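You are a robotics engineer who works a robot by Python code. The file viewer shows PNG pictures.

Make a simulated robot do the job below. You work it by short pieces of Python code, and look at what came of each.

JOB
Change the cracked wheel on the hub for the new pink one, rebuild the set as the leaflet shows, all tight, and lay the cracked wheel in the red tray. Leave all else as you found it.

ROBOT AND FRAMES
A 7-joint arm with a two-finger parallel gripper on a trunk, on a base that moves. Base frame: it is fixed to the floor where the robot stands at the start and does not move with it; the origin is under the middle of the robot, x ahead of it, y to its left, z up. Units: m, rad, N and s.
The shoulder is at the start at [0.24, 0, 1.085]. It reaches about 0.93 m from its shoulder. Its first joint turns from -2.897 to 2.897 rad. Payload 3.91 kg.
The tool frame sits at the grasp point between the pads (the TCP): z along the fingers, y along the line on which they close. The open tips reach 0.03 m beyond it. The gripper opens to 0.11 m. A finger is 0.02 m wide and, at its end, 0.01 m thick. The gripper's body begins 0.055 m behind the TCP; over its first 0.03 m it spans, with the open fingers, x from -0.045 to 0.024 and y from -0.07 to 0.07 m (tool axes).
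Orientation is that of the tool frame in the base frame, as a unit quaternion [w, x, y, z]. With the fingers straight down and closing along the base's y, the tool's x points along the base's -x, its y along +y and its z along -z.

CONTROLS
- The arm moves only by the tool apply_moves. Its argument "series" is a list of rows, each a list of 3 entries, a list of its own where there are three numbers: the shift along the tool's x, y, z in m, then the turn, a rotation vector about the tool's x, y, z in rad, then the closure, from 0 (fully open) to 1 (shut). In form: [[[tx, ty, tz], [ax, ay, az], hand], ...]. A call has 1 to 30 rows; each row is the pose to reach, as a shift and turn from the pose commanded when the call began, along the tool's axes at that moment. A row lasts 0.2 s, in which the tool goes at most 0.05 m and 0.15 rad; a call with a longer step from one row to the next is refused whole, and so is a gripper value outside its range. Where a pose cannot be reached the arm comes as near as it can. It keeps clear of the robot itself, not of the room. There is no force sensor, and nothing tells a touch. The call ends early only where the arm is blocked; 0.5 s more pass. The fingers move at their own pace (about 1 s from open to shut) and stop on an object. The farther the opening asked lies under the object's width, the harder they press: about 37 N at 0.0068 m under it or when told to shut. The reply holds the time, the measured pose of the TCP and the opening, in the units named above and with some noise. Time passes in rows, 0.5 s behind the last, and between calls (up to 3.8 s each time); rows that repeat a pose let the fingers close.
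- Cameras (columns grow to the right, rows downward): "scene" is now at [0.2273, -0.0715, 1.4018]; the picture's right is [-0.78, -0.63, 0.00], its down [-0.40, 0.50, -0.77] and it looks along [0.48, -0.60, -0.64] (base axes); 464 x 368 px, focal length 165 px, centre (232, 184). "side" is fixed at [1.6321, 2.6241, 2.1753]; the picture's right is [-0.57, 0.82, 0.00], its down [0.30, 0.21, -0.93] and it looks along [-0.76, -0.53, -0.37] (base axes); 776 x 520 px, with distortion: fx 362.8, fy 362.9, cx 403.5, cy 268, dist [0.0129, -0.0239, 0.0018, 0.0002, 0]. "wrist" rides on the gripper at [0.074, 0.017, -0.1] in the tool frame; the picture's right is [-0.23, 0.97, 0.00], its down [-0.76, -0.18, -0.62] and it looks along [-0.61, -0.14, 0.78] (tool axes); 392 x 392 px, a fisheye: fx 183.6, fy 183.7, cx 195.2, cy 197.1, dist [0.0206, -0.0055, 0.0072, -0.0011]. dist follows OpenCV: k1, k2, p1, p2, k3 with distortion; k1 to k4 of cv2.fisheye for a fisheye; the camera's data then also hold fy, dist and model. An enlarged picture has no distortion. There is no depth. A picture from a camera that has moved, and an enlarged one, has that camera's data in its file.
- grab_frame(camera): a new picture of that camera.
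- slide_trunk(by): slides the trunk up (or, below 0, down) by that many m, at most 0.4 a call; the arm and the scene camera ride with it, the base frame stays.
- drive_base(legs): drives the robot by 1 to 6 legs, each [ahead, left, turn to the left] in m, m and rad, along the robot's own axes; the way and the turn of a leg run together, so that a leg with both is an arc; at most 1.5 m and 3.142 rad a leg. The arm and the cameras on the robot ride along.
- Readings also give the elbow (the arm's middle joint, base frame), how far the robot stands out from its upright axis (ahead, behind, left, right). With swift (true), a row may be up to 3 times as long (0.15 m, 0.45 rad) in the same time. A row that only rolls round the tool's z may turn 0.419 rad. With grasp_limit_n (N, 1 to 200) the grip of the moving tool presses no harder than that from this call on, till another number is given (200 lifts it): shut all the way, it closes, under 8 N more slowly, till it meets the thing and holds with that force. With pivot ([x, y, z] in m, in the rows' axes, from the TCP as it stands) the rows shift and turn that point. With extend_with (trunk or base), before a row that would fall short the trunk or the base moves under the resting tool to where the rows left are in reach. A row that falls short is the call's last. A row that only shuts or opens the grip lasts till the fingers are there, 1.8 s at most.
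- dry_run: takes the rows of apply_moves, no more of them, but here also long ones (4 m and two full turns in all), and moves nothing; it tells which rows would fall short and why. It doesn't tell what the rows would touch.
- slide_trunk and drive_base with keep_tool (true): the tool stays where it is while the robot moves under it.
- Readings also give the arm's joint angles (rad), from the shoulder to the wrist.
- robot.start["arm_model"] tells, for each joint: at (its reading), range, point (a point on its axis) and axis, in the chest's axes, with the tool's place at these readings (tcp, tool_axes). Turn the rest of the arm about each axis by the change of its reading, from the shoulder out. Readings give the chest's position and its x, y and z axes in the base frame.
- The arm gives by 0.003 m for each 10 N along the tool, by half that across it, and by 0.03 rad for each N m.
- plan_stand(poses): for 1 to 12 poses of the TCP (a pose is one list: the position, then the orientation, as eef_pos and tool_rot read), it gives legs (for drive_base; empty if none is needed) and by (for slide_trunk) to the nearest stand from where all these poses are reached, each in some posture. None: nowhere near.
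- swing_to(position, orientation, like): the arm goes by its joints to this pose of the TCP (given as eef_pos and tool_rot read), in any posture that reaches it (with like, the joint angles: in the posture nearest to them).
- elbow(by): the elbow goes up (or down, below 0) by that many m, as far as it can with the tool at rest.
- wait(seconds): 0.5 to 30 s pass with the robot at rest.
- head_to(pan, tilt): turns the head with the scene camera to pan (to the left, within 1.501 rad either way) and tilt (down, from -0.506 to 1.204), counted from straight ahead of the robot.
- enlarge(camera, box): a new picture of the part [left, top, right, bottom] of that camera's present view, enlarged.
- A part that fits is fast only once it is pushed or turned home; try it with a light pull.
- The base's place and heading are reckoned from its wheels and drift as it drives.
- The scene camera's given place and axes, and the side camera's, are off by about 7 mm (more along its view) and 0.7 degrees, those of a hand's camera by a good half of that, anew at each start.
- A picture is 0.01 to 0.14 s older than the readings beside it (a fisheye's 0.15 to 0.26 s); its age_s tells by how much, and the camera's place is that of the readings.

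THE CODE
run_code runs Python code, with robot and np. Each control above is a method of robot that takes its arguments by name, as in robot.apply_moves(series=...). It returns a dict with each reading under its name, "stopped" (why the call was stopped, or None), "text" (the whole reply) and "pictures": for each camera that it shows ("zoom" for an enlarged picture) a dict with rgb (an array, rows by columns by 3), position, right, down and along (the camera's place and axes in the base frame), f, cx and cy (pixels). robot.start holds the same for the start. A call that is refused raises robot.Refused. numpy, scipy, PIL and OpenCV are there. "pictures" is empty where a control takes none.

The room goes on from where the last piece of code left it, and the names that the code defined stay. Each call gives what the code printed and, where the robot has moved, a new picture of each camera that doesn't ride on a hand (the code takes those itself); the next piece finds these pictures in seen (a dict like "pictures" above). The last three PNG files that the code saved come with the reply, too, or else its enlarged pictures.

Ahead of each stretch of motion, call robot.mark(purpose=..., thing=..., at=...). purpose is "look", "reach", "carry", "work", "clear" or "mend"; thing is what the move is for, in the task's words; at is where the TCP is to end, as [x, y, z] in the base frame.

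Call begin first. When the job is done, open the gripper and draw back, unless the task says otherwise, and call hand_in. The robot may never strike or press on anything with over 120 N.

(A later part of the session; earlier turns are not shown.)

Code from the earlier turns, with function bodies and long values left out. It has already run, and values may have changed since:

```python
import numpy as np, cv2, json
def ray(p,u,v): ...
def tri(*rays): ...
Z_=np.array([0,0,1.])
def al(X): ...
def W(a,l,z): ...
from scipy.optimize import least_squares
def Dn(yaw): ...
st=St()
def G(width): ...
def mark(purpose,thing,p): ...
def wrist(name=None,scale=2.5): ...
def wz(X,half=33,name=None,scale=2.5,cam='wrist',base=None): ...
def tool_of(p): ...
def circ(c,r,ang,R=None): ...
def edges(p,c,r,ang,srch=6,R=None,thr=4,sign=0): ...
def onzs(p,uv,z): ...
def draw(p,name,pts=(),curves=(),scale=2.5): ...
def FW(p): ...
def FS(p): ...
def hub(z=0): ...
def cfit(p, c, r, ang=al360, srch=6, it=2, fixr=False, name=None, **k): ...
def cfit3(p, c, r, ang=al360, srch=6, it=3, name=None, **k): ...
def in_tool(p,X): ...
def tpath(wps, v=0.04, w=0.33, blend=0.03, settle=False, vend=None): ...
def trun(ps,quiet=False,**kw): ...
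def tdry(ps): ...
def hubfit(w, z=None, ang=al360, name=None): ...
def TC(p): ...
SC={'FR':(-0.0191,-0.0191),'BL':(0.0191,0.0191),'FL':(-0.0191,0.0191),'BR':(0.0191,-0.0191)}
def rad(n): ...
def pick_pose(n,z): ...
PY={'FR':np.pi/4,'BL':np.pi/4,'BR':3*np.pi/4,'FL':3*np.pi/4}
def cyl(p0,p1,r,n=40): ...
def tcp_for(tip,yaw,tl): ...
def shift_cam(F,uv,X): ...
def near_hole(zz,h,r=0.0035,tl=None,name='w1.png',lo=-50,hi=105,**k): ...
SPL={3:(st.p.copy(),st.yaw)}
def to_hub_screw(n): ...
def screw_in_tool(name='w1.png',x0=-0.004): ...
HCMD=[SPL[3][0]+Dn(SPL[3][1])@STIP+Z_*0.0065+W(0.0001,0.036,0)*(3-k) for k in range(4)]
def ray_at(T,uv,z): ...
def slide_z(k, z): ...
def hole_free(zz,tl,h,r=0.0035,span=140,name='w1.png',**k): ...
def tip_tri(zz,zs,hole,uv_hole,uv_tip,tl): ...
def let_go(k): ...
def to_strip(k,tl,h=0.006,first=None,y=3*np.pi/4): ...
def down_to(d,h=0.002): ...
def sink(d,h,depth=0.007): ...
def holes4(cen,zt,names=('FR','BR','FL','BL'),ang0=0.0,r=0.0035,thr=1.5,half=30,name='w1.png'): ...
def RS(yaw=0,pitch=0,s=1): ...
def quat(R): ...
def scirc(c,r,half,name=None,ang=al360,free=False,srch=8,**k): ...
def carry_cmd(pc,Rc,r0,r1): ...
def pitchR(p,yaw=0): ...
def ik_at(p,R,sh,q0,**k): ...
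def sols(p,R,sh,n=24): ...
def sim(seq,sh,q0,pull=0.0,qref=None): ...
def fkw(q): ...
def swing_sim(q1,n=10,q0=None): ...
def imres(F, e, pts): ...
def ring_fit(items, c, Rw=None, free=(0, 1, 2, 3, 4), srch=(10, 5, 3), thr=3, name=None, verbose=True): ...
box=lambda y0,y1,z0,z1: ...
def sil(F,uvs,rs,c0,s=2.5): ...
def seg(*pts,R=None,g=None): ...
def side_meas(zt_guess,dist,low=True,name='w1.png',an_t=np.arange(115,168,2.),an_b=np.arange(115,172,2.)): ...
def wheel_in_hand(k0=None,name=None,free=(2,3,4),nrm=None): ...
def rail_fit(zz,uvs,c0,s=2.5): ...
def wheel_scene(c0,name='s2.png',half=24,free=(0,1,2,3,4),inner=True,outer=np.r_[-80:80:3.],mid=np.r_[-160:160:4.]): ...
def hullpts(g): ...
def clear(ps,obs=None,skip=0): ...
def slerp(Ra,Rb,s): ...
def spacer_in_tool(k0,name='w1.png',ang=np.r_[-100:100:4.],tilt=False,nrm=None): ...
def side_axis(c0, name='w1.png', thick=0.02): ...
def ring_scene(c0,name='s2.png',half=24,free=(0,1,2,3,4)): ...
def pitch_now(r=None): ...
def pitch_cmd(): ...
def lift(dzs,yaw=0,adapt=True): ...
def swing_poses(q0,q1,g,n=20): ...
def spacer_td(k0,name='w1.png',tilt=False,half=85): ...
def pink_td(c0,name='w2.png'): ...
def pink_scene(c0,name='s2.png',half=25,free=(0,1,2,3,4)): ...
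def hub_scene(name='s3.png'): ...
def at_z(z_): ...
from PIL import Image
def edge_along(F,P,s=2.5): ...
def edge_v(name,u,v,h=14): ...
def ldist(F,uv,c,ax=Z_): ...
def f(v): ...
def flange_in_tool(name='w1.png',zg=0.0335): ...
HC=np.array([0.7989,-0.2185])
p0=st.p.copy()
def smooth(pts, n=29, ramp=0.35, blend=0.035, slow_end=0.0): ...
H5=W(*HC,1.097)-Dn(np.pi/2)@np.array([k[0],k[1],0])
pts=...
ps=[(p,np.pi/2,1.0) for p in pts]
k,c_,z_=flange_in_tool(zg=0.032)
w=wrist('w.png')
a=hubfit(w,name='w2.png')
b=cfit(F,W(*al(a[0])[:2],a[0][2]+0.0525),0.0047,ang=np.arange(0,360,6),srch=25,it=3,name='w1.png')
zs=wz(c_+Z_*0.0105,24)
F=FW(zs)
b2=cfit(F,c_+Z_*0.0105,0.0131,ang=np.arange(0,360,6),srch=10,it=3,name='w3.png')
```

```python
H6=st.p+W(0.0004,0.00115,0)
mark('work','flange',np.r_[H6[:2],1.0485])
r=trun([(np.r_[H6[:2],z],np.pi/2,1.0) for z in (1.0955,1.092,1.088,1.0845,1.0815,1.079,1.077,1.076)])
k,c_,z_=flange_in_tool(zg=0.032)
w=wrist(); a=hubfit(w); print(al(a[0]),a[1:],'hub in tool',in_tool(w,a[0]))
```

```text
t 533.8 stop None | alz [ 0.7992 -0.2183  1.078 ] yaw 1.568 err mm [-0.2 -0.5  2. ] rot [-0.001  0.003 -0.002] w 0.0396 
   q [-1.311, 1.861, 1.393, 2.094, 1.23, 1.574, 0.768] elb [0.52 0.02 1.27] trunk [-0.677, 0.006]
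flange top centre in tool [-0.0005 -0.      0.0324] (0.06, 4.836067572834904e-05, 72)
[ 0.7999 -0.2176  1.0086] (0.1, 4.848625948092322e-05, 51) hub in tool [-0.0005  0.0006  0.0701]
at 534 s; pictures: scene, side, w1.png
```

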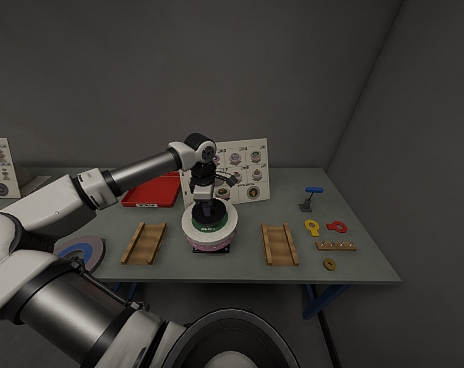

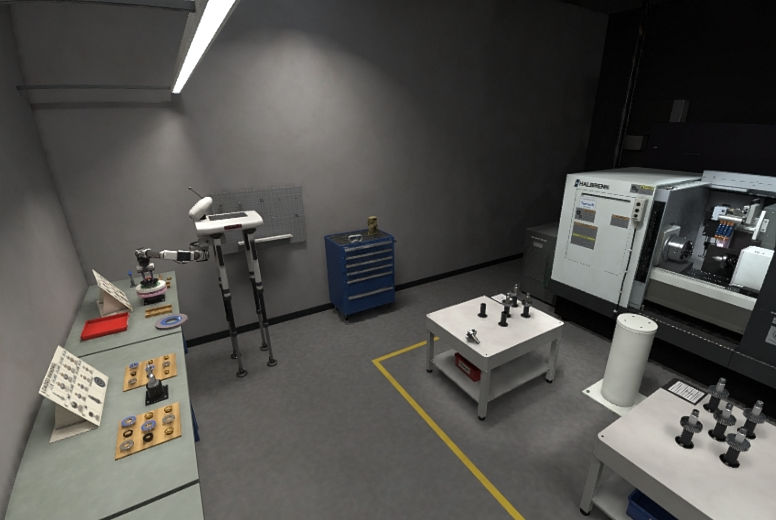

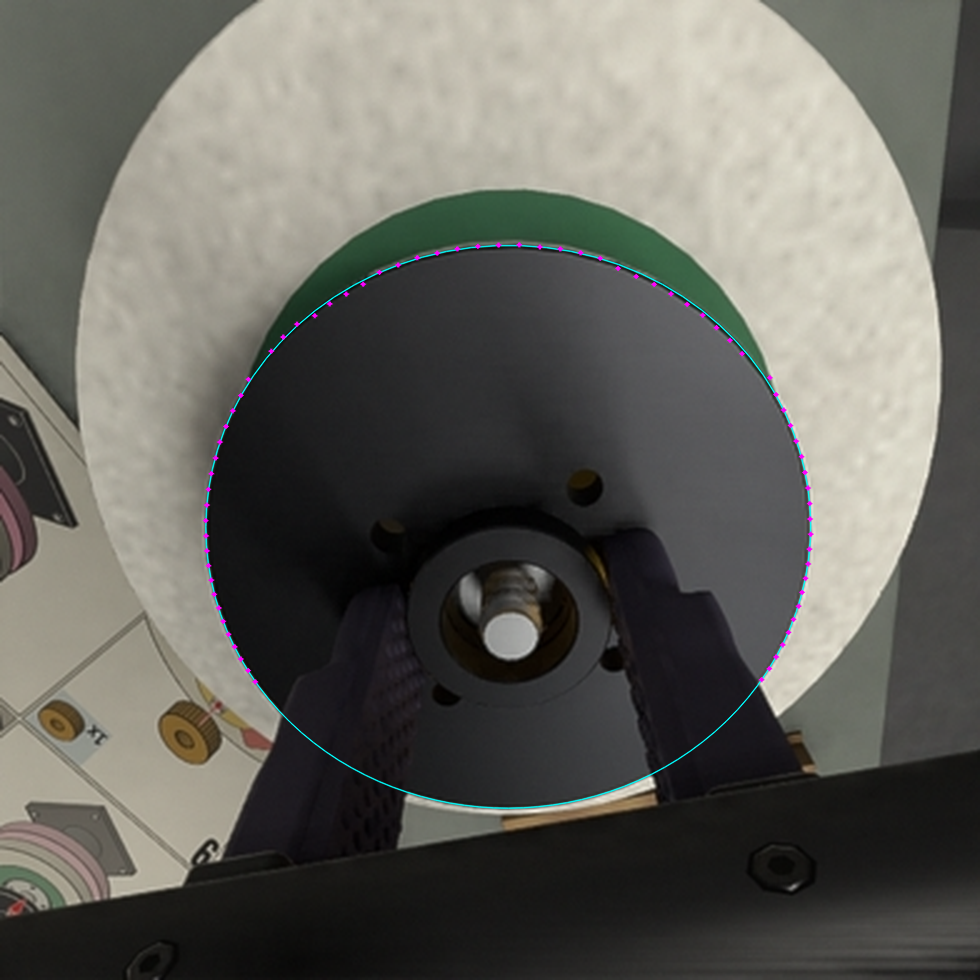

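```python
r=trun([(np.r_[H6[:2],z],np.pi/2,1.0) for z in (1.074,1.070,1.065,1.060,1.0555,1.052,1.0495,1.048,1.0473)])
k,c_,z_=flange_in_tool(zg=0.032)
w=wrist(); a=hubfit(w); print(al(a[0]),a[1:],'hub in tool',in_tool(w,a[0]))
h=holes4(c_,c_[2]+0.0005,half=40,name='w2.png')
print(HCMD,SPL,SC,PY)
```

```text
t 535.7 stop None | alz [ 0.7993 -0.2185  1.0517] yaw 1.568 err mm [-0.1 -0.7  4.4] rot [ 0.     0.    -0.002] w 0.0396 
   q [-1.307, 1.831, 1.45, 2.119, 1.286, 1.538, 0.754] elb [0.53 0.02 1.26] trunk [-0.677, 0.006]
flange top centre in tool [-0.0007 -0.0007  0.0317] (0.06, 0.00013116723406047387, 63)
[ 0.7999 -0.218   1.0091] (0.1, 6.71019277260071e-05, 51) hub in tool [-0.0003  0.      0.0424]
FR [-19.53 -19.93] r 27.9 ang -134.4 (7.089585568027194e-05, 43)
BR [ 18.47 -19.49] r 26.85 ang -46.5 (2.651759714329075e-05, 25)
FL [-19.99  18.3 ] r 27.11 ang 137.5 (7.259793053054518e-05, 41)
BL [18.15 18.78] r 26.11 ang 46.0 (8.577198143555403e-05, 34)
[array([ 0.4474, -0.8915,  0.8894]), array([ 0.4333, -0.9245,  0.8876]), array([ 0.4195, -0.9586,  0.889 ]), array([ 0.4055, -0.9919,  0.8896])] {3: (array([ 0.4071, -0.9966,  0.9346]), np.float64(2.356194490192345)), 2: (array([ 0.418 , -0.956 ,  0.9318]), np.float64(2.356194490192345)), 1: (array([ 0.435 , -0.9295,  0.9306]), np.float64(2.356194490192345)), 0: (array([ 0.4457, -0.8882,  0.9329]), np.float64(2.356194490192345))} {'FR': (-0.0191, -0.0191), 'BL': (0.0191, 0.0191), 'FL': (-0.0191, 0.0191), 'BR': (0.0191, -0.0191)} {'FR': 0.7853981633974483, 'BL': 0.7853981633974483, 'BR': 2.356194490192345, 'FL': 2.356194490192345}
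at 536 s; pictures: scene, side, w1.png, w2.png
```

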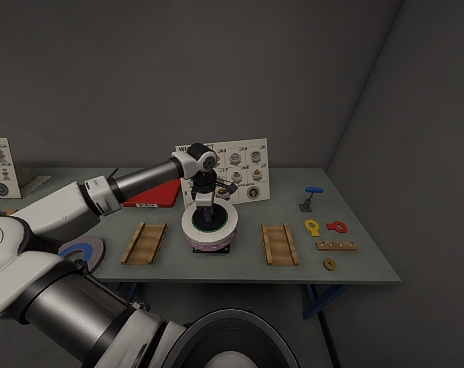

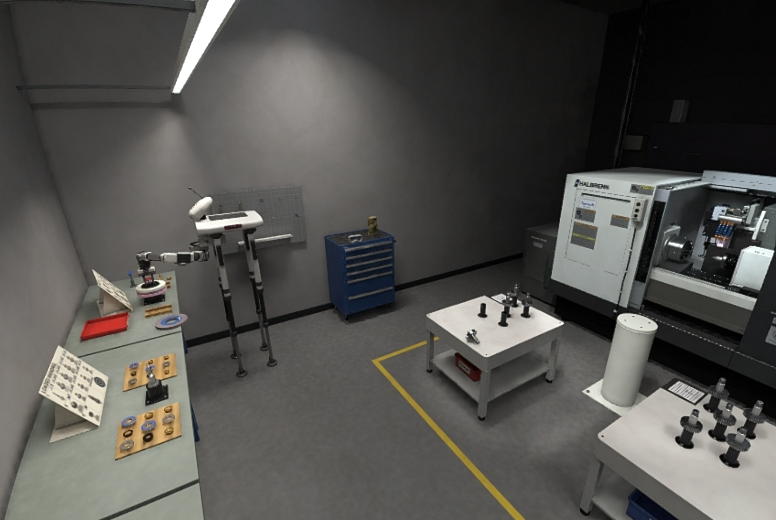

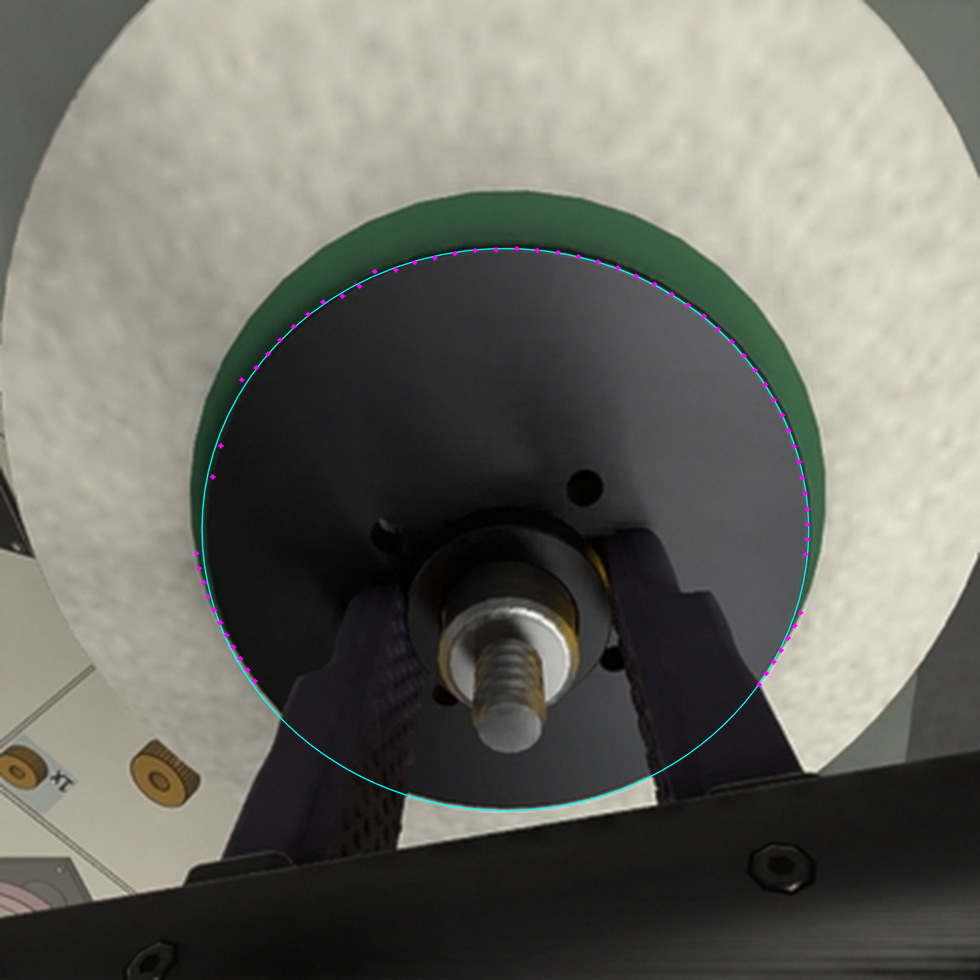

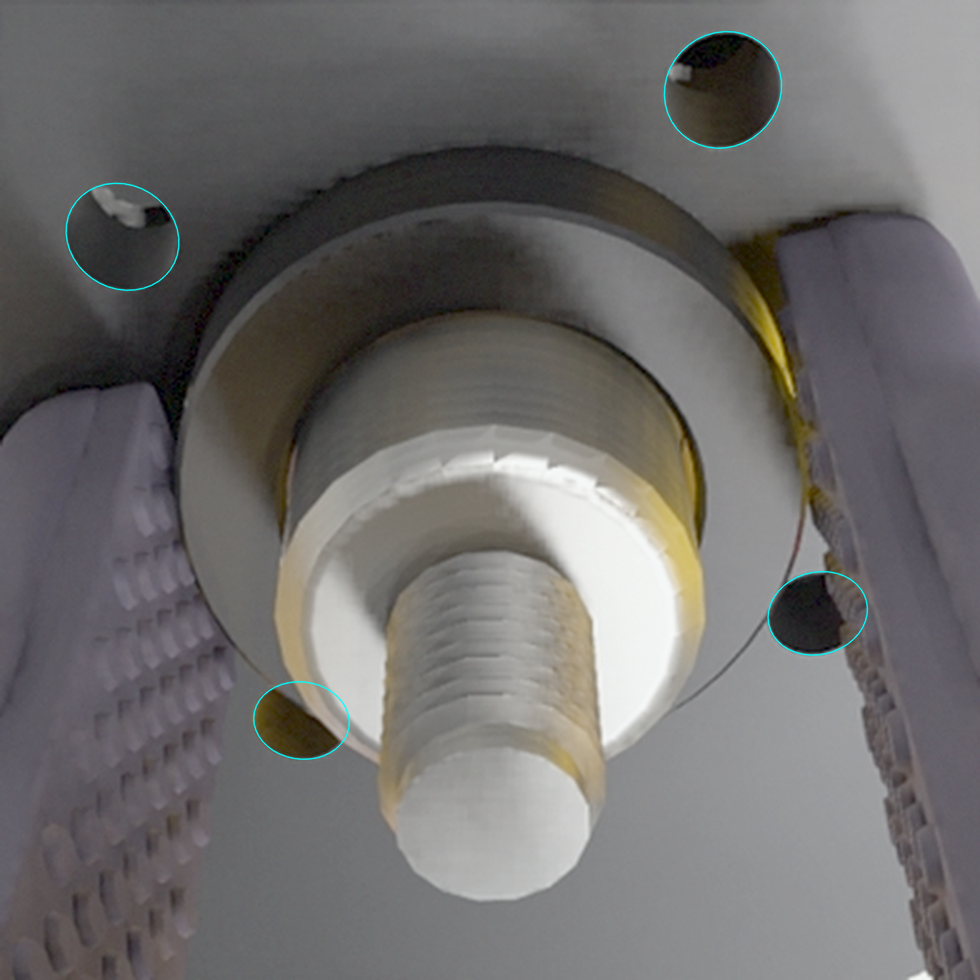

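```python
HC=al(st.p)[:2]+np.array([0.0,0.0003]); print(HC)
mark('clear','flange',st.p+Z_*0.03)
r=trun([(st.p+Z_*0.0015,np.pi/2,G(0.052))],quiet=True)
Y3=3*np.pi/4
HN=[W(*(al(h_)[:2]+[0.005,0.0037]),0.889) for h_ in HCMD]
g0=tcp_for(HN[0]+Z_*0.018,Y3,np.array([-0.004,0,0.025]))
mark('reach','socket screw',g0)
p0=st.p.copy()
ps=tpath([(p0+Z_*0.03,np.pi/2,G(0.052),0.02),(p0+W(0,-0.07,0.04),np.pi/2,G(0.05)),(g0+W(0,0.06,0.085),Y3,G(0.022)),(g0+Z_*0.022,Y3,G(0.022),0.025)],blend=0.025,settle=True)
tdry(ps); r=trun(ps)
w=wrist('w.png'); zz=wz(HN[0]+Z_*0.012+W(0.002,0,0.002),20,'w1.png')
zs=wz(hub(1.02),16,'s2.png',cam='scene')
```

```text
[ 0.7994 -0.2175]
every row is in reach
t 540.6 stop None | alz [ 0.7664 -0.6464  0.9574] yaw 2.357 err mm [0.  0.4 3.4] rot [-0.002 -0.002  0.001] w 0.0221 
   q [-0.124, 1.806, 1.759, 1.824, 1.384, 1.333, -0.862] elb [ 0.76 -0.3   1.24] trunk [-0.677, 0.006]
at 541 s; pictures: scene, side, w.png, w1.png, s2.png
```

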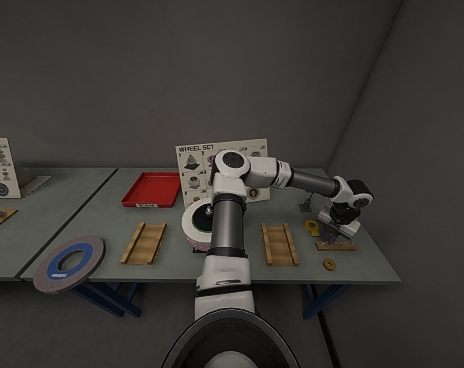

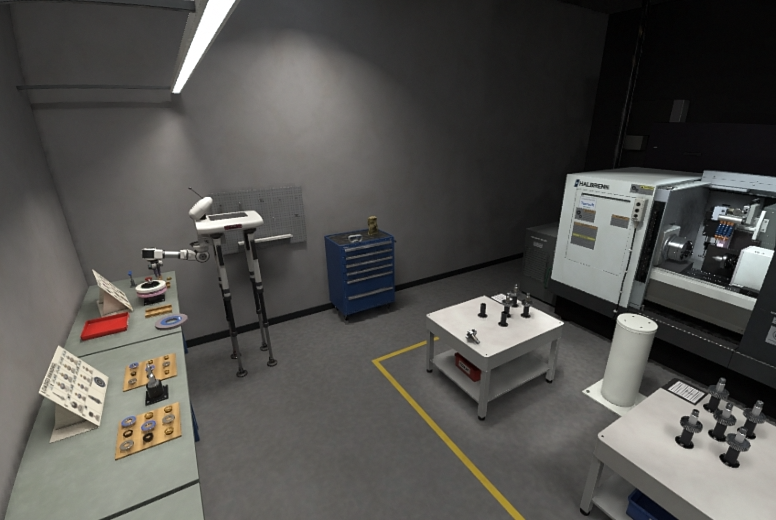

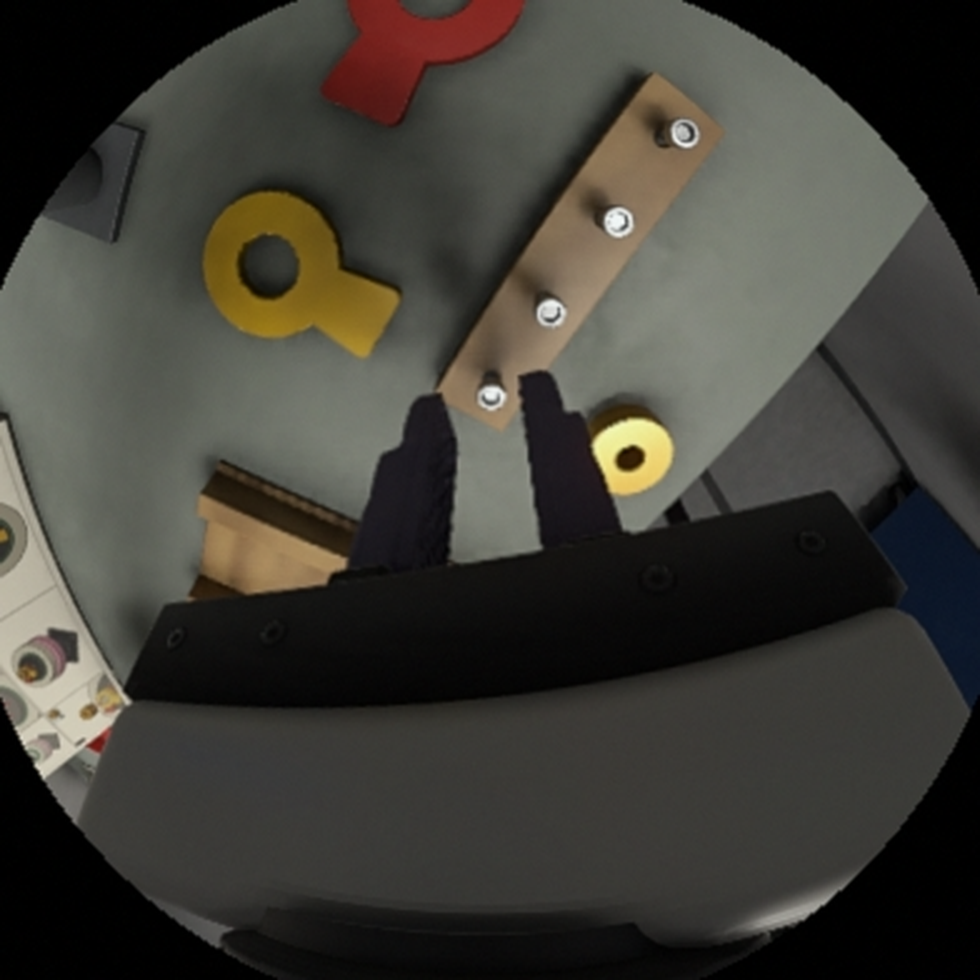

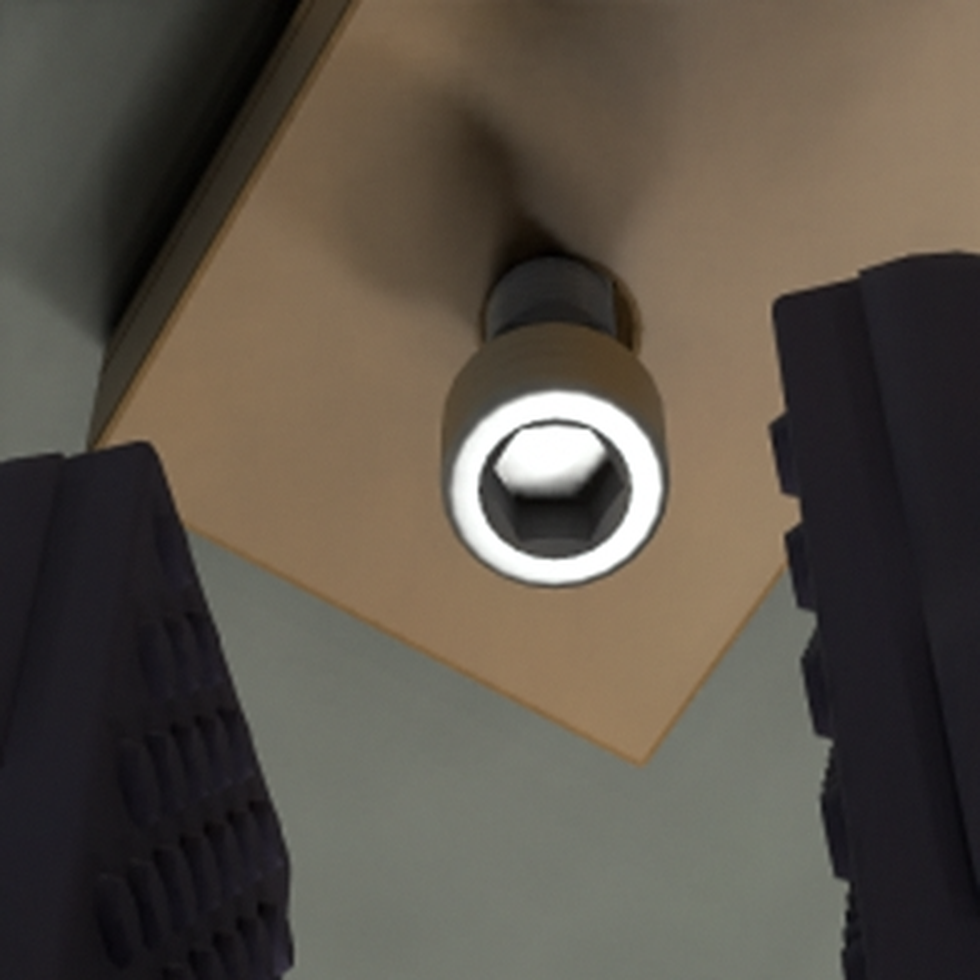

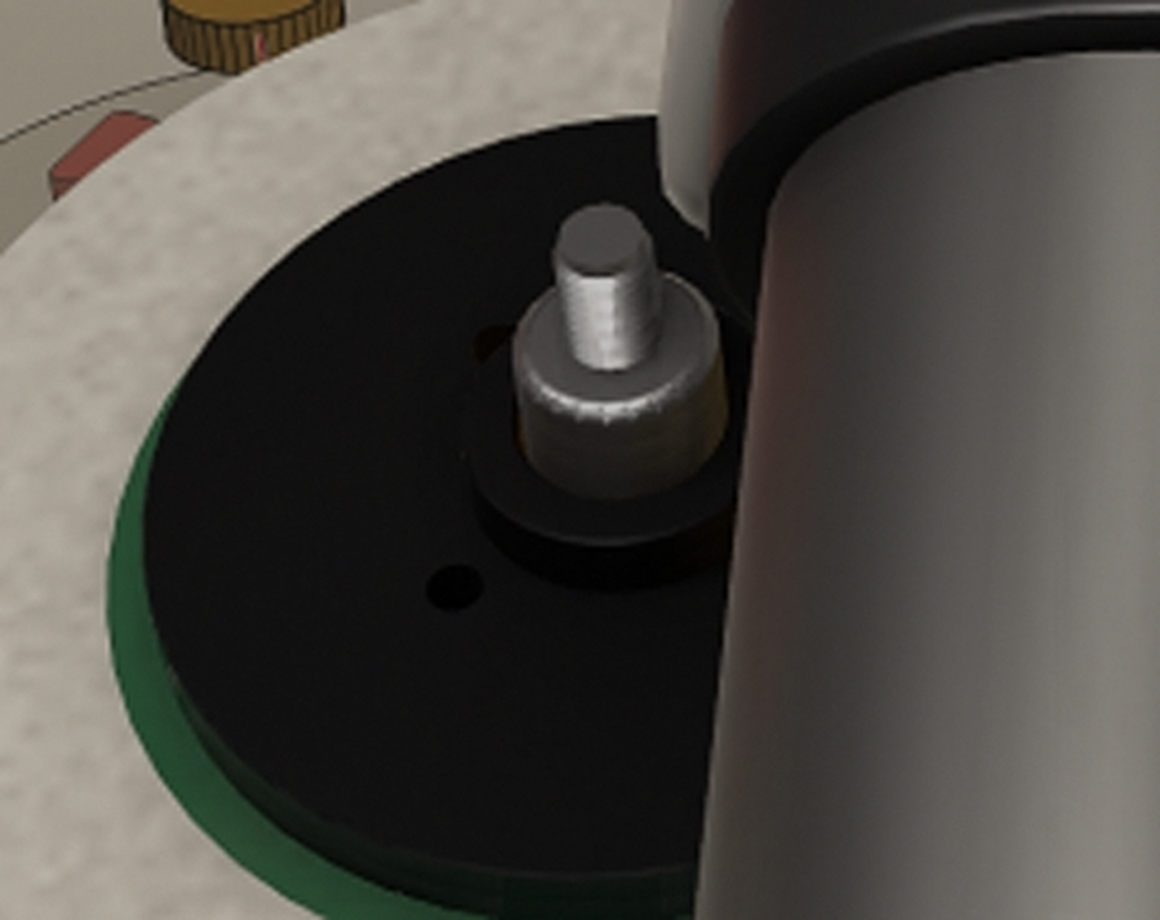

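```python
def head_at(c0,half=9,name=None,free=True,srch=60):
    z=wz(c0,half); F=FW(z); g=F['rgb'].astype(float).mean(2)
    # bright ring of the head's top face gives a start
    m=(g>0.8*g.max()); ys,xs=np.nonzero(m); u=(xs.min()+xs.max()+1)/2; v=(ys.min()+ys.max()+1)/2
    c=onzs(F,np.array([[u,v]]),c0[2])[0]
    z=wz(c,8); F=FW(z)
    a=cfit(F,c,0.00328,np.arange(0,360,5),srch=12,it=3,sign=1,fixr=True)
    b=cfit3(F,a[0],0.00328,np.arange(0,360,5),srch=4,it=2,sign=1,name=name)
    o=cfit(F,a[0],0.0046,np.arange(0,360,5),srch=12,it=3,sign=-1)
    return a,b,o,z
t,R=tool_of(w); print('tool',al(t))
for i in range(4):
    c0=HN[i]+W(0.002,0,0.0195)
    a,b,o,z=head_at(c0,14,name='w1.png' if i==0 else None)
    print(i,al(a[0]),a[2:],'free',al(b[0]),b[2:],'outer',al(o[0]),o[1:],'in tool',in_tool(z,a[0]))
```

```text
tool [ 0.7659 -0.6478  0.9584]
0 [ 0.7617 -0.6442  0.9085] (6.701102100680834e-05, 72) free [ 0.7625 -0.6455  0.9115] (8.464207541443577e-06, 72) outer [ 0.7617 -0.6443  0.9085] (np.float64(0.004550226371661563), 2.5084807881255687e-05, 72) in tool [-0.0056  0.0004  0.0499]
1 [ 0.7619 -0.6807  0.9085] (5.861816202616188e-05, 72) free [ 0.7626 -0.6812  0.9111] (6.706678591436284e-06, 72) outer [ 0.7618 -0.6808  0.9085] (np.float64(0.0044936924814519205), 7.978817228396131e-06, 72) in tool [0.0203 0.0261 0.05  ]
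2 [ 0.7617 -0.7179  0.9085] (5.5340755998736346e-05, 72) free [ 0.7624 -0.7176  0.911 ] (5.9973489150444165e-06, 72) outer [ 0.7617 -0.7178  0.9085] (np.float64(0.004507794296499541), 1.6292055359787717e-05, 72) in tool [0.0464 0.0525 0.05  ]
3 [ 0.7614 -0.753   0.9085] (7.113836610042699e-05, 13) free [ 0.7618 -0.7528  0.9098] (5.4340131764131884e-05, 20) outer [ 0.7622 -0.7546  0.9085] (np.float64(0.004486256469790825), 9.946570726315426e-06, 34) in tool [0.071  0.0776 0.05  ]
at 541 s; pictures: w1.png
```

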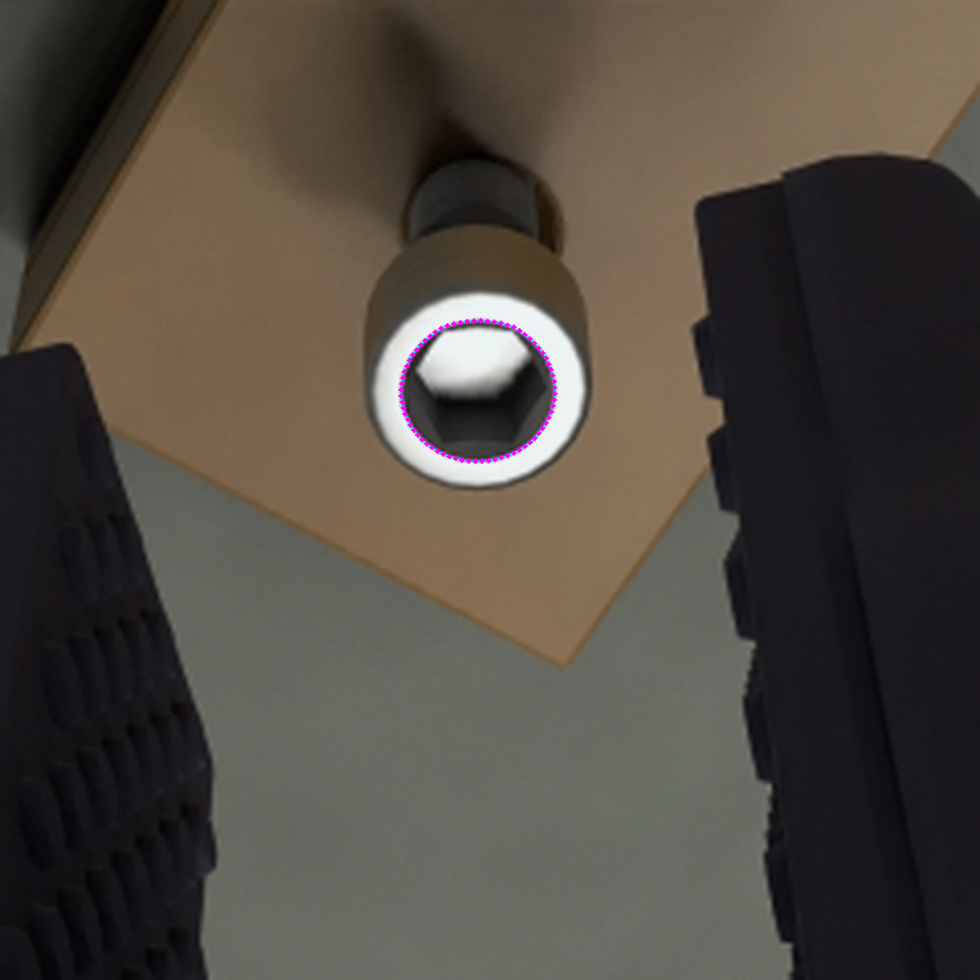

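```python
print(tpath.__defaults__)
def head_tool(guess,name='w1.png',r=0.00328,srch=30):
    # socket rim of the screw between the open fingers, in tool axes
    w=wrist(); t,R=tool_of(w); z=wz(t+R@guess,10); T=TC(z); I=np.eye(3); c=np.array(guess,float); ang=np.radians(np.arange(0,360,5))
    g=T['rgb'].astype(float).mean(2); ys,xs=np.nonzero(g>0.75*g.max()); c=onzs(T,np.array([[(xs.min()+xs.max()+1)/2,(ys.min()+ys.max()+1)/2]]),c[2])[0]
    for i,sr in enumerate((12,6,3,3)):
        e=edges(T,c,r,ang,sr,R=I,sign=1)
        f=lambda v:(np.linalg.norm(onzs(T,e,v[2] if i>1 else c[2])[:,:2]-v[:2],axis=1)-r)
        s=least_squares(f,c,loss='cauchy',f_scale=0.00005,x_scale=1e-3); c=s.x if i>1 else np.r_[s.x[:2],c[2]]
    if name: draw(T,name,[e],[circ(c,r,np.linspace(0,6.29,50),I)])
    print('head in tool',np.round(c*1000,2),len(e),'res %.4f'%(np.median(abs(s.fun))*1000)); return c
a,b,o,z=head_at(HN[0]+W(0,0,0.0215),14)
t,R=tool_of(z); c=0.5*(a[0]+b[0]); print(al(c))
g=st.p+(c-(t+R@np.array([-0.004,0,0.0255]))); print(al(g))
r=trun(tpath([(g+Z_*0.008,Y3,G(0.02),0.012),(g,Y3,G(0.02),0.008)],blend=0,settle=True))
ht=head_tool(np.array([-0.004,0,0.0255]))
```

```text
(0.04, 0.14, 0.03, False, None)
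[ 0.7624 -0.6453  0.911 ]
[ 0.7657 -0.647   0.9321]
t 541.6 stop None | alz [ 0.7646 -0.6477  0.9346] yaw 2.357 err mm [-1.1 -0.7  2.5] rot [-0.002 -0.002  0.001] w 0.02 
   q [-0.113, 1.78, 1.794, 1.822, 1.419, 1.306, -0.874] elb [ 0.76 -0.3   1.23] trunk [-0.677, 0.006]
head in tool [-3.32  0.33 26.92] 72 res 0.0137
at 542 s; pictures: scene, side, w1.png
```

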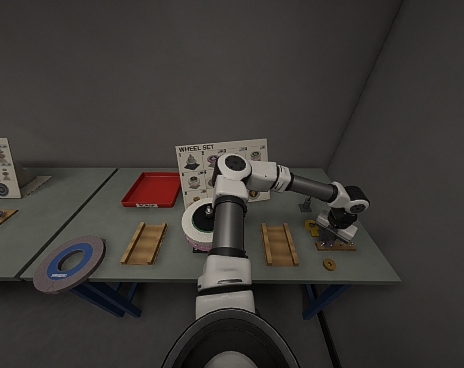

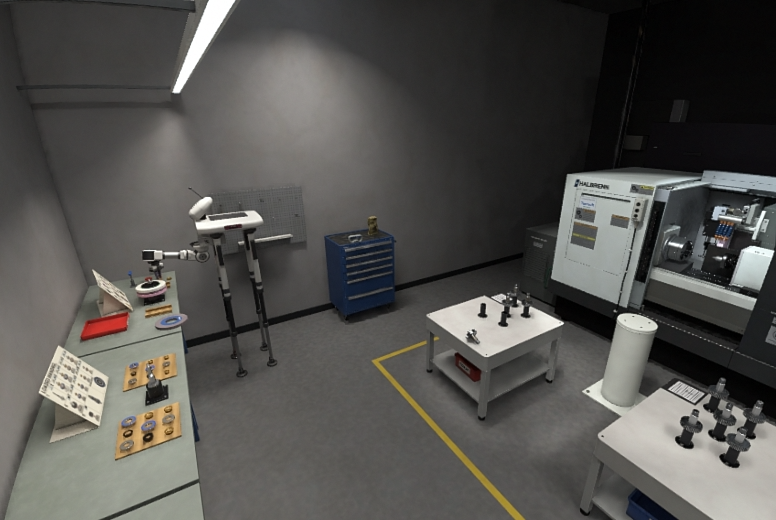

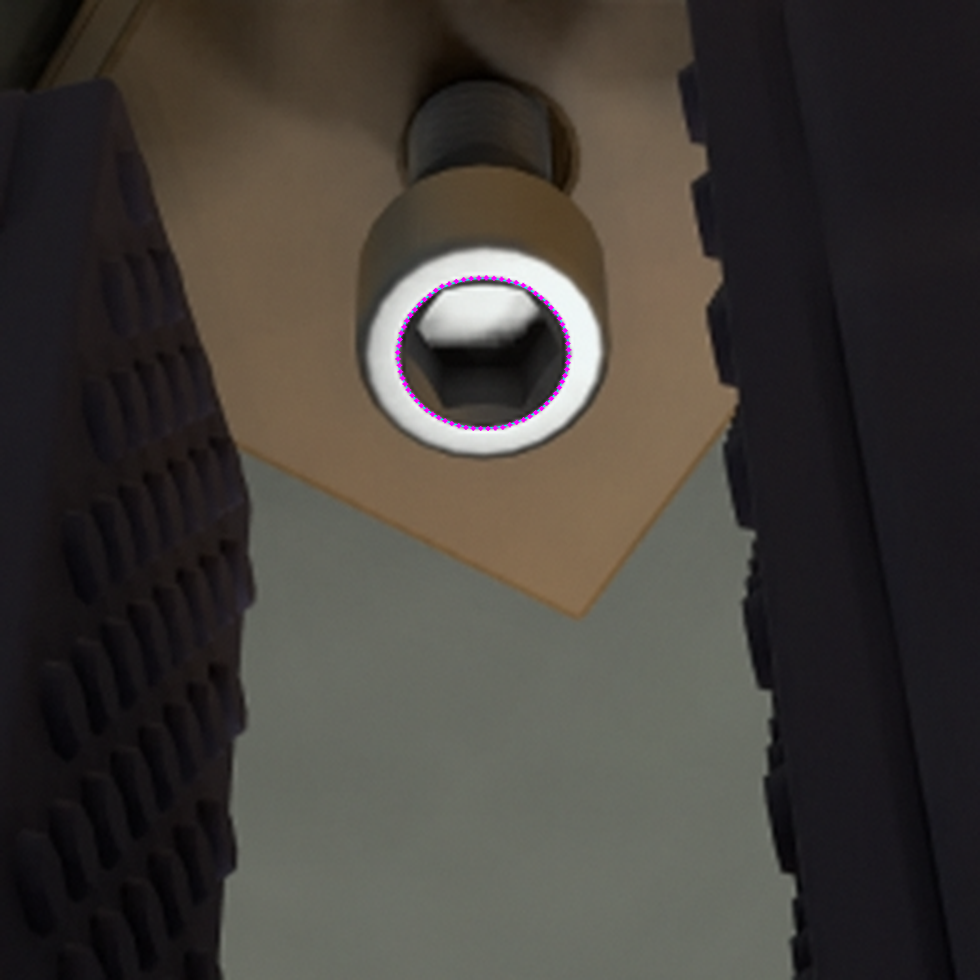

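```python
def ring_mean(c,half=10):
    w=wrist(); t,R=tool_of(w); z=wz(t+R@c,half); T=TC(z); I=np.eye(3); out=[]
    for r_,sg in ((0.0033,1),(0.00455,-1)):
        cc_=c.copy()
        for sr in (6,3,3):
            e=edges(T,cc_,r_,np.radians(np.arange(0,360,4)),sr,R=I,sign=sg); Q=onzs(T,e,c[2])[:,:2]
            s=least_squares(lambda v:np.linalg.norm(Q-v[:2],axis=1)-v[2],[cc_[0],cc_[1],r_],loss='cauchy',f_scale=0.00005,x_scale=1e-3); cc_[:2]=s.x[:2]; r_=s.x[2]
        out.append((cc_.copy(),r_))
    o=T['position']; print('rings',np.round(out[0][0]*1000,2),out[0][1]*1000,out[1][1]*1000,'mean',(out[0][1]+out[1][1])*500,'angular',(out[0][1]+out[1][1])/2/(c[2]-o[2])); return out
rm0=ring_mean(ht)
g=st.p+st.R@np.array([0.0007,0.0003,0.0013])
r=trun([(g,Y3,G(0.016)),(g,Y3,1.0)],grasp_limit_n=15)
mark('carry','socket screw',pick_pose('FR',1.051))
r=trun([(g+Z_*dz,Y3,1.0) for dz in (0.002,0.006,0.011,0.014,0.014)])
hd,tk=screw_in_tool('w1.png')
zz=wz(st.p+st.R@np.array([-0.004,0,0.05]),16); t,R=tool_of(zz)
zs=wz(W(0.7625,-0.645,0.895),7,'s2.png',cam='scene',scale=2)
```

```text
rings [-3.32  0.33 26.92] 3.2790314758491346 4.444078988420298 mean 3.861555232134716 angular 0.03150875421764232
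t 543.5 stop None | alz [ 0.7657 -0.6488  0.9343] yaw 2.357 err mm [-0.3 -1.1  3.5] rot [-0.002 -0.002  0.001] w 0.0088 
   q [-0.113, 1.778, 1.796, 1.82, 1.419, 1.304, -0.871] elb [ 0.76 -0.3   1.23] trunk [-0.677, 0.006]
t 544.6 stop None | alz [ 0.7662 -0.6494  0.9478] yaw 2.357 err mm [ 0.2 -1.7  3. ] rot [-0.002 -0.002  0.001] w 0.0088 
   q [-0.119, 1.796, 1.775, 1.822, 1.4, 1.319, -0.867] elb [ 0.76 -0.29  1.24] trunk [-0.677, 0.006]
head [-4.65 -0.27 25.5 ] 48 2.9361795171139755e-05 tip [-4.66 -0.71 51.5 ] 29 3.6019650977058264e-05
at 545 s; pictures: scene, side, w1.png, s2.png
```

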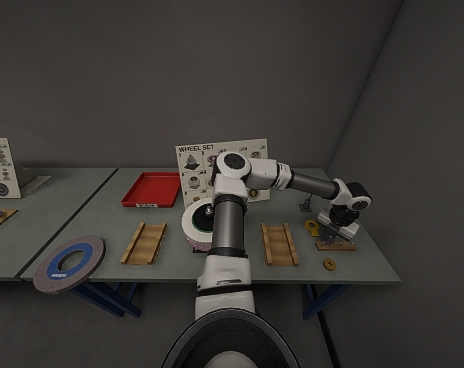

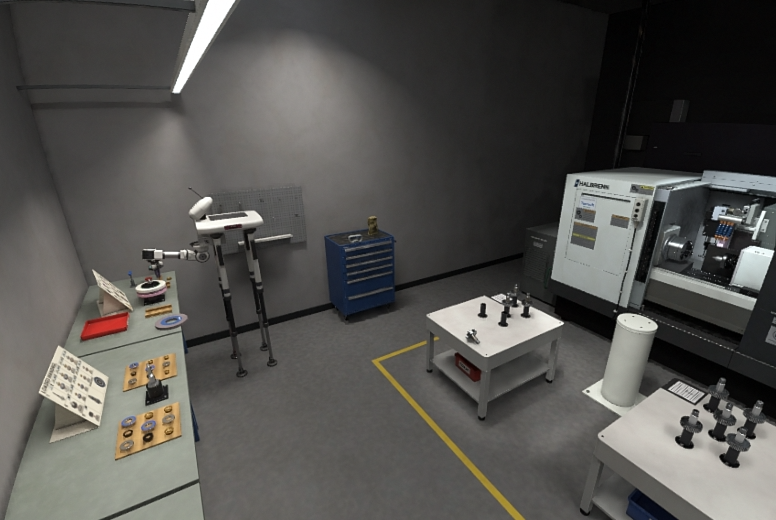

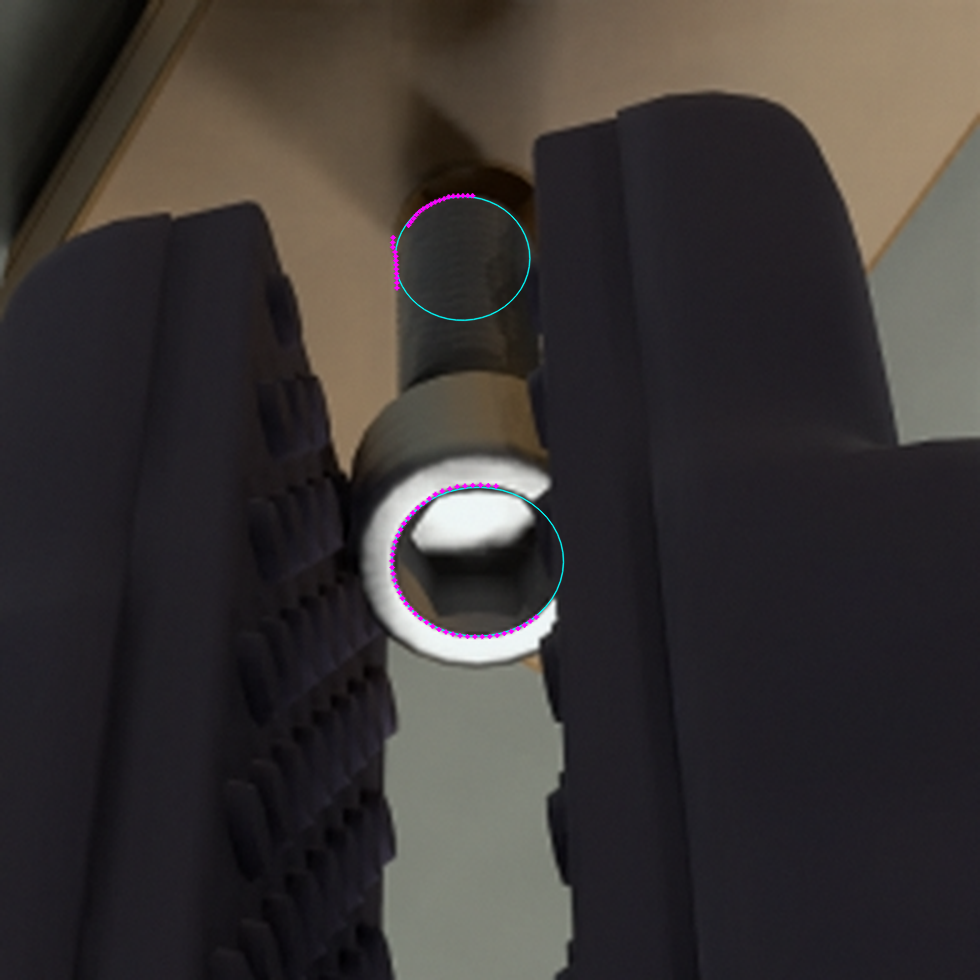

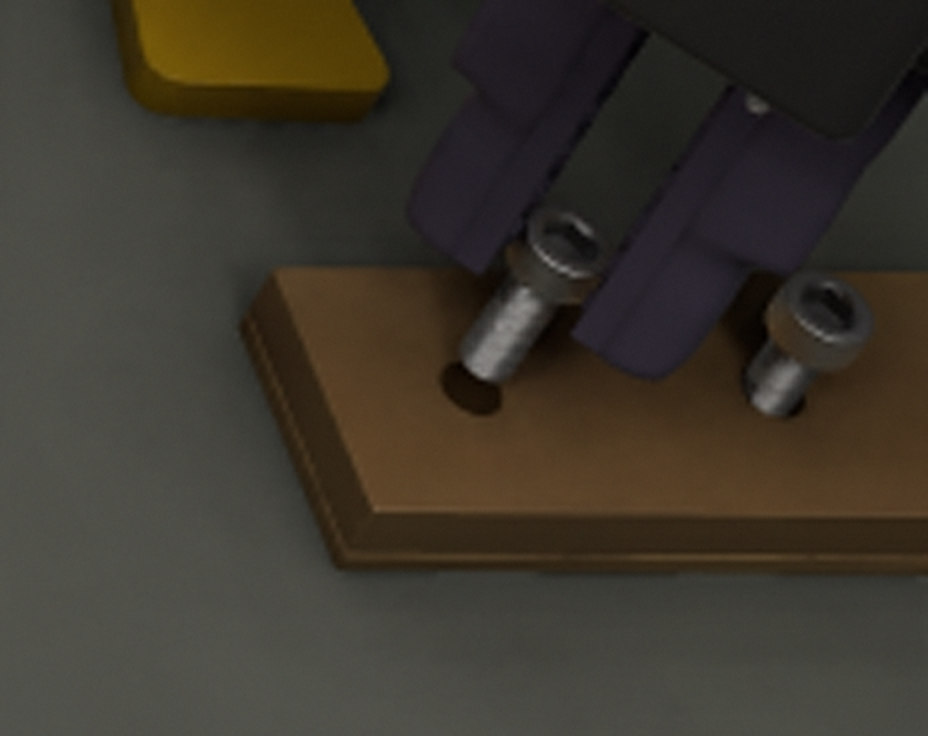

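```python
def depth_from_scene(zs,zz,corners,uv_head,hd,tk,name='s3.png'):
    t,R=tool_of(zz); Fs2=shift_cam(FS(zs),np.mean(corners,0)/2,t+R@np.array([-0.0097,-0.0002,0.0316]))
    o=FW(zz)['position']; dd=t+R@hd-o; X,e=tri((o,dd/np.linalg.norm(dd)),ray(Fs2,*(np.array(uv_head)/2))); h2=R.T@(X-t); k2=slide_z(tk,h2[2]+0.026)
    ax=(k2-h2)/np.linalg.norm(k2-h2)
    cur=[c@R.T+t for c in cyl(h2,h2+ax*0.006,0.005)+cyl(h2+ax*0.006,k2,0.003)]+[np.array([[x,y,0.0316] for x,y in [(-0.0097,0.015),(-0.0097,0.0052),(0.0097,0.0052)]])@R.T+t,np.array([[x,y,0.0316] for x,y in [(-0.0097,-0.0154),(-0.0097,-0.0056),(0.0097,-0.0056)]])@R.T+t]
    draw(Fs2,name,curves=cur,scale=2); print('head',np.round(h2*1000,2),'tip',np.round(k2*1000,2),e); return h2,k2
h2,k2=depth_from_scene(zs,zz,[(479,275),(572,338)],(566,244),hd,tk)
```

```text
head [-4.16 -0.19 24.65] tip [-4.25 -0.62 50.65] [2.4674548503732788e-05, 2.4674548503633776e-05]
at 545 s; pictures: s3.png
```

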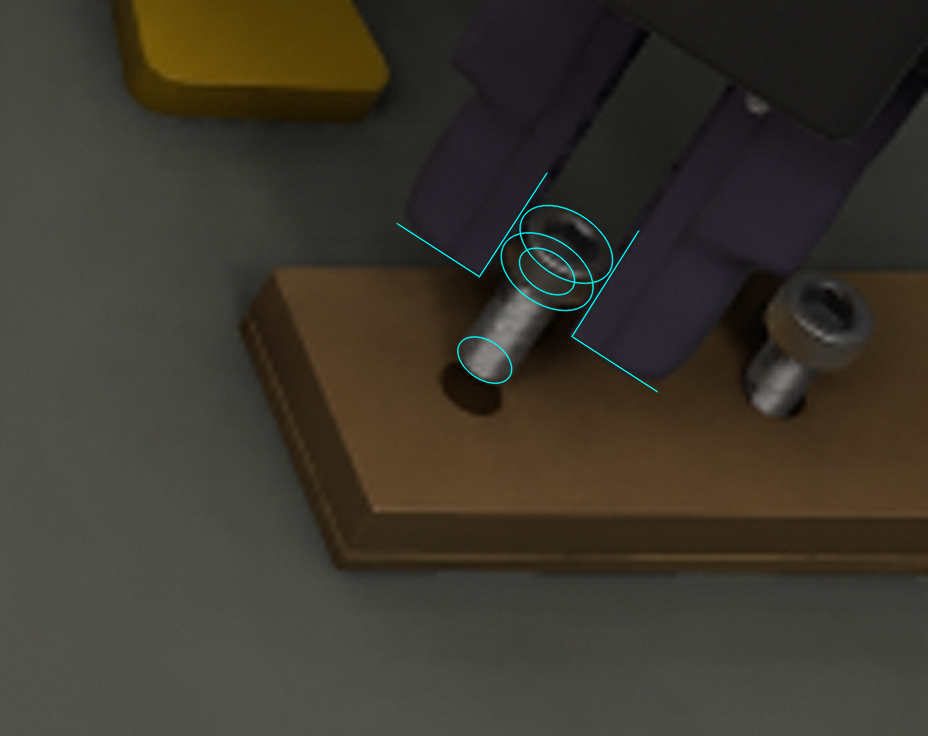

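```python
TL=np.array([-0.00425,-0.0006,0.0505])
def hole_cmd(n,z=1.0165):
    v=np.array(SC[n]); a_=0.010; return W(*(HC+np.array([v[0]*np.cos(a_)-v[1]*np.sin(a_),v[0]*np.sin(a_)+v[1]*np.cos(a_)])),z)
def to_flange(n,tl,h=0.005,ztr=1.10):
    y=PY[n]; y0=st.yaw; hov=tcp_for(hole_cmd(n)+Z_*h,y,tl); ah=al(hov)
    mark('carry','socket screw',hov-Z_*0.02)
    wp=[(st.p+W(0,0.012,0.04),y0,1.0,0.03),(W(0.772,-0.43,1.095),y0+(y-y0)*0.6,1.0),(W(ah[0],ah[1]-0.05,ztr),y,1.0),(W(ah[0],ah[1],ztr),y,1.0,0.03),(hov,y,1.0,0.012)]
    return trun(tpath(wp,blend=0.018,settle=True))
def flange_view(n,tl,names=('w1.png','w2.png','s2.png')):
    w=wrist(); hb=hubfit(w)[0]; t,R=tool_of(w); zt=hb[2]+0.0103
    z=wz(W(*al(hb)[:2],zt),42); F=FW(z); out={}; cur=[]; pts=[]
    for m in SC:
        c0=W(*(al(hb)[:2]+al(hole_cmd(m))[:2]-HC),zt)
        try: a=cfit(F,c0,0.0035,ang=np.arange(0,360,6),srch=5,it=3,fixr=True,sign=1,thr=1.5)
        except Exception: continue
        out[m]=a; cur.append(circ(a[0],0.0035,np.linspace(0,6.29,40))); print(' ',m,'vs model',np.round(al(a[0]-c0)[:2]*1000,2),'%.3f/%d'%(a[2]*1000,a[3]))
    F2=dict(F); F2['rgb']=(255*(F['rgb']/255.)**0.5).astype(np.uint8); draw(F2,names[0],curves=cur)
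    c0=W(*(al(hb)[:2]+al(hole_cmd(n))[:2]-HC),zt); tip=t+R@tl
    zz=wz(0.5*(c0+tip),11); F=FW(zz); F2=dict(F); F2['rgb']=(255*(F['rgb']/255.)**0.5).astype(np.uint8)
    draw(F2,names[1],curves=[circ(c0,0.0035,np.linspace(0,6.29,60))]+[circ(tip,0.003,np.linspace(0,6.29,60))])
    zs=wz(c0+Z_*0.008,8,cam='scene'); im=Image.fromarray((255*(zs['rgb']/255.)**0.6).astype(np.uint8)); im.resize((im.width*2,im.height*2),Image.BICUBIC).save(names[2])
    print(n,'model hole - tip',np.round(al(c0-tip)*1000,2),'white',al(hb)); return c0,tip,zz,zs,out,hb
r=to_flange('FR',TL)
c0,tip,zz,zs,out,hb=flange_view('FR',TL)
```

```text
t 548.7 stop None | alz [ 0.7749 -0.2404  1.0753] yaw 0.789 err mm [-2.1 -1.1  3.3] rot [-0.004 -0.001  0.004] w 0.0087 
   q [-1.288, 1.724, 1.311, 2.187, 1.292, 1.686, 1.422] elb [0.53 0.03 1.22] trunk [-0.677, 0.006]
  FR vs model [0.16 0.6 ] 0.093/47
  BL vs model [ 0.87 -1.33] 0.118/13
  FL vs model [0.5  0.48] 0.054/53
  BR vs model [-1.95 -0.75] 0.050/10
FR model hole - tip [ 1.37 -0.56 -4.87] white [ 0.8009 -0.2196  1.009 ]
at 549 s; pictures: scene, side, w1.png, w2.png, s2.png
```

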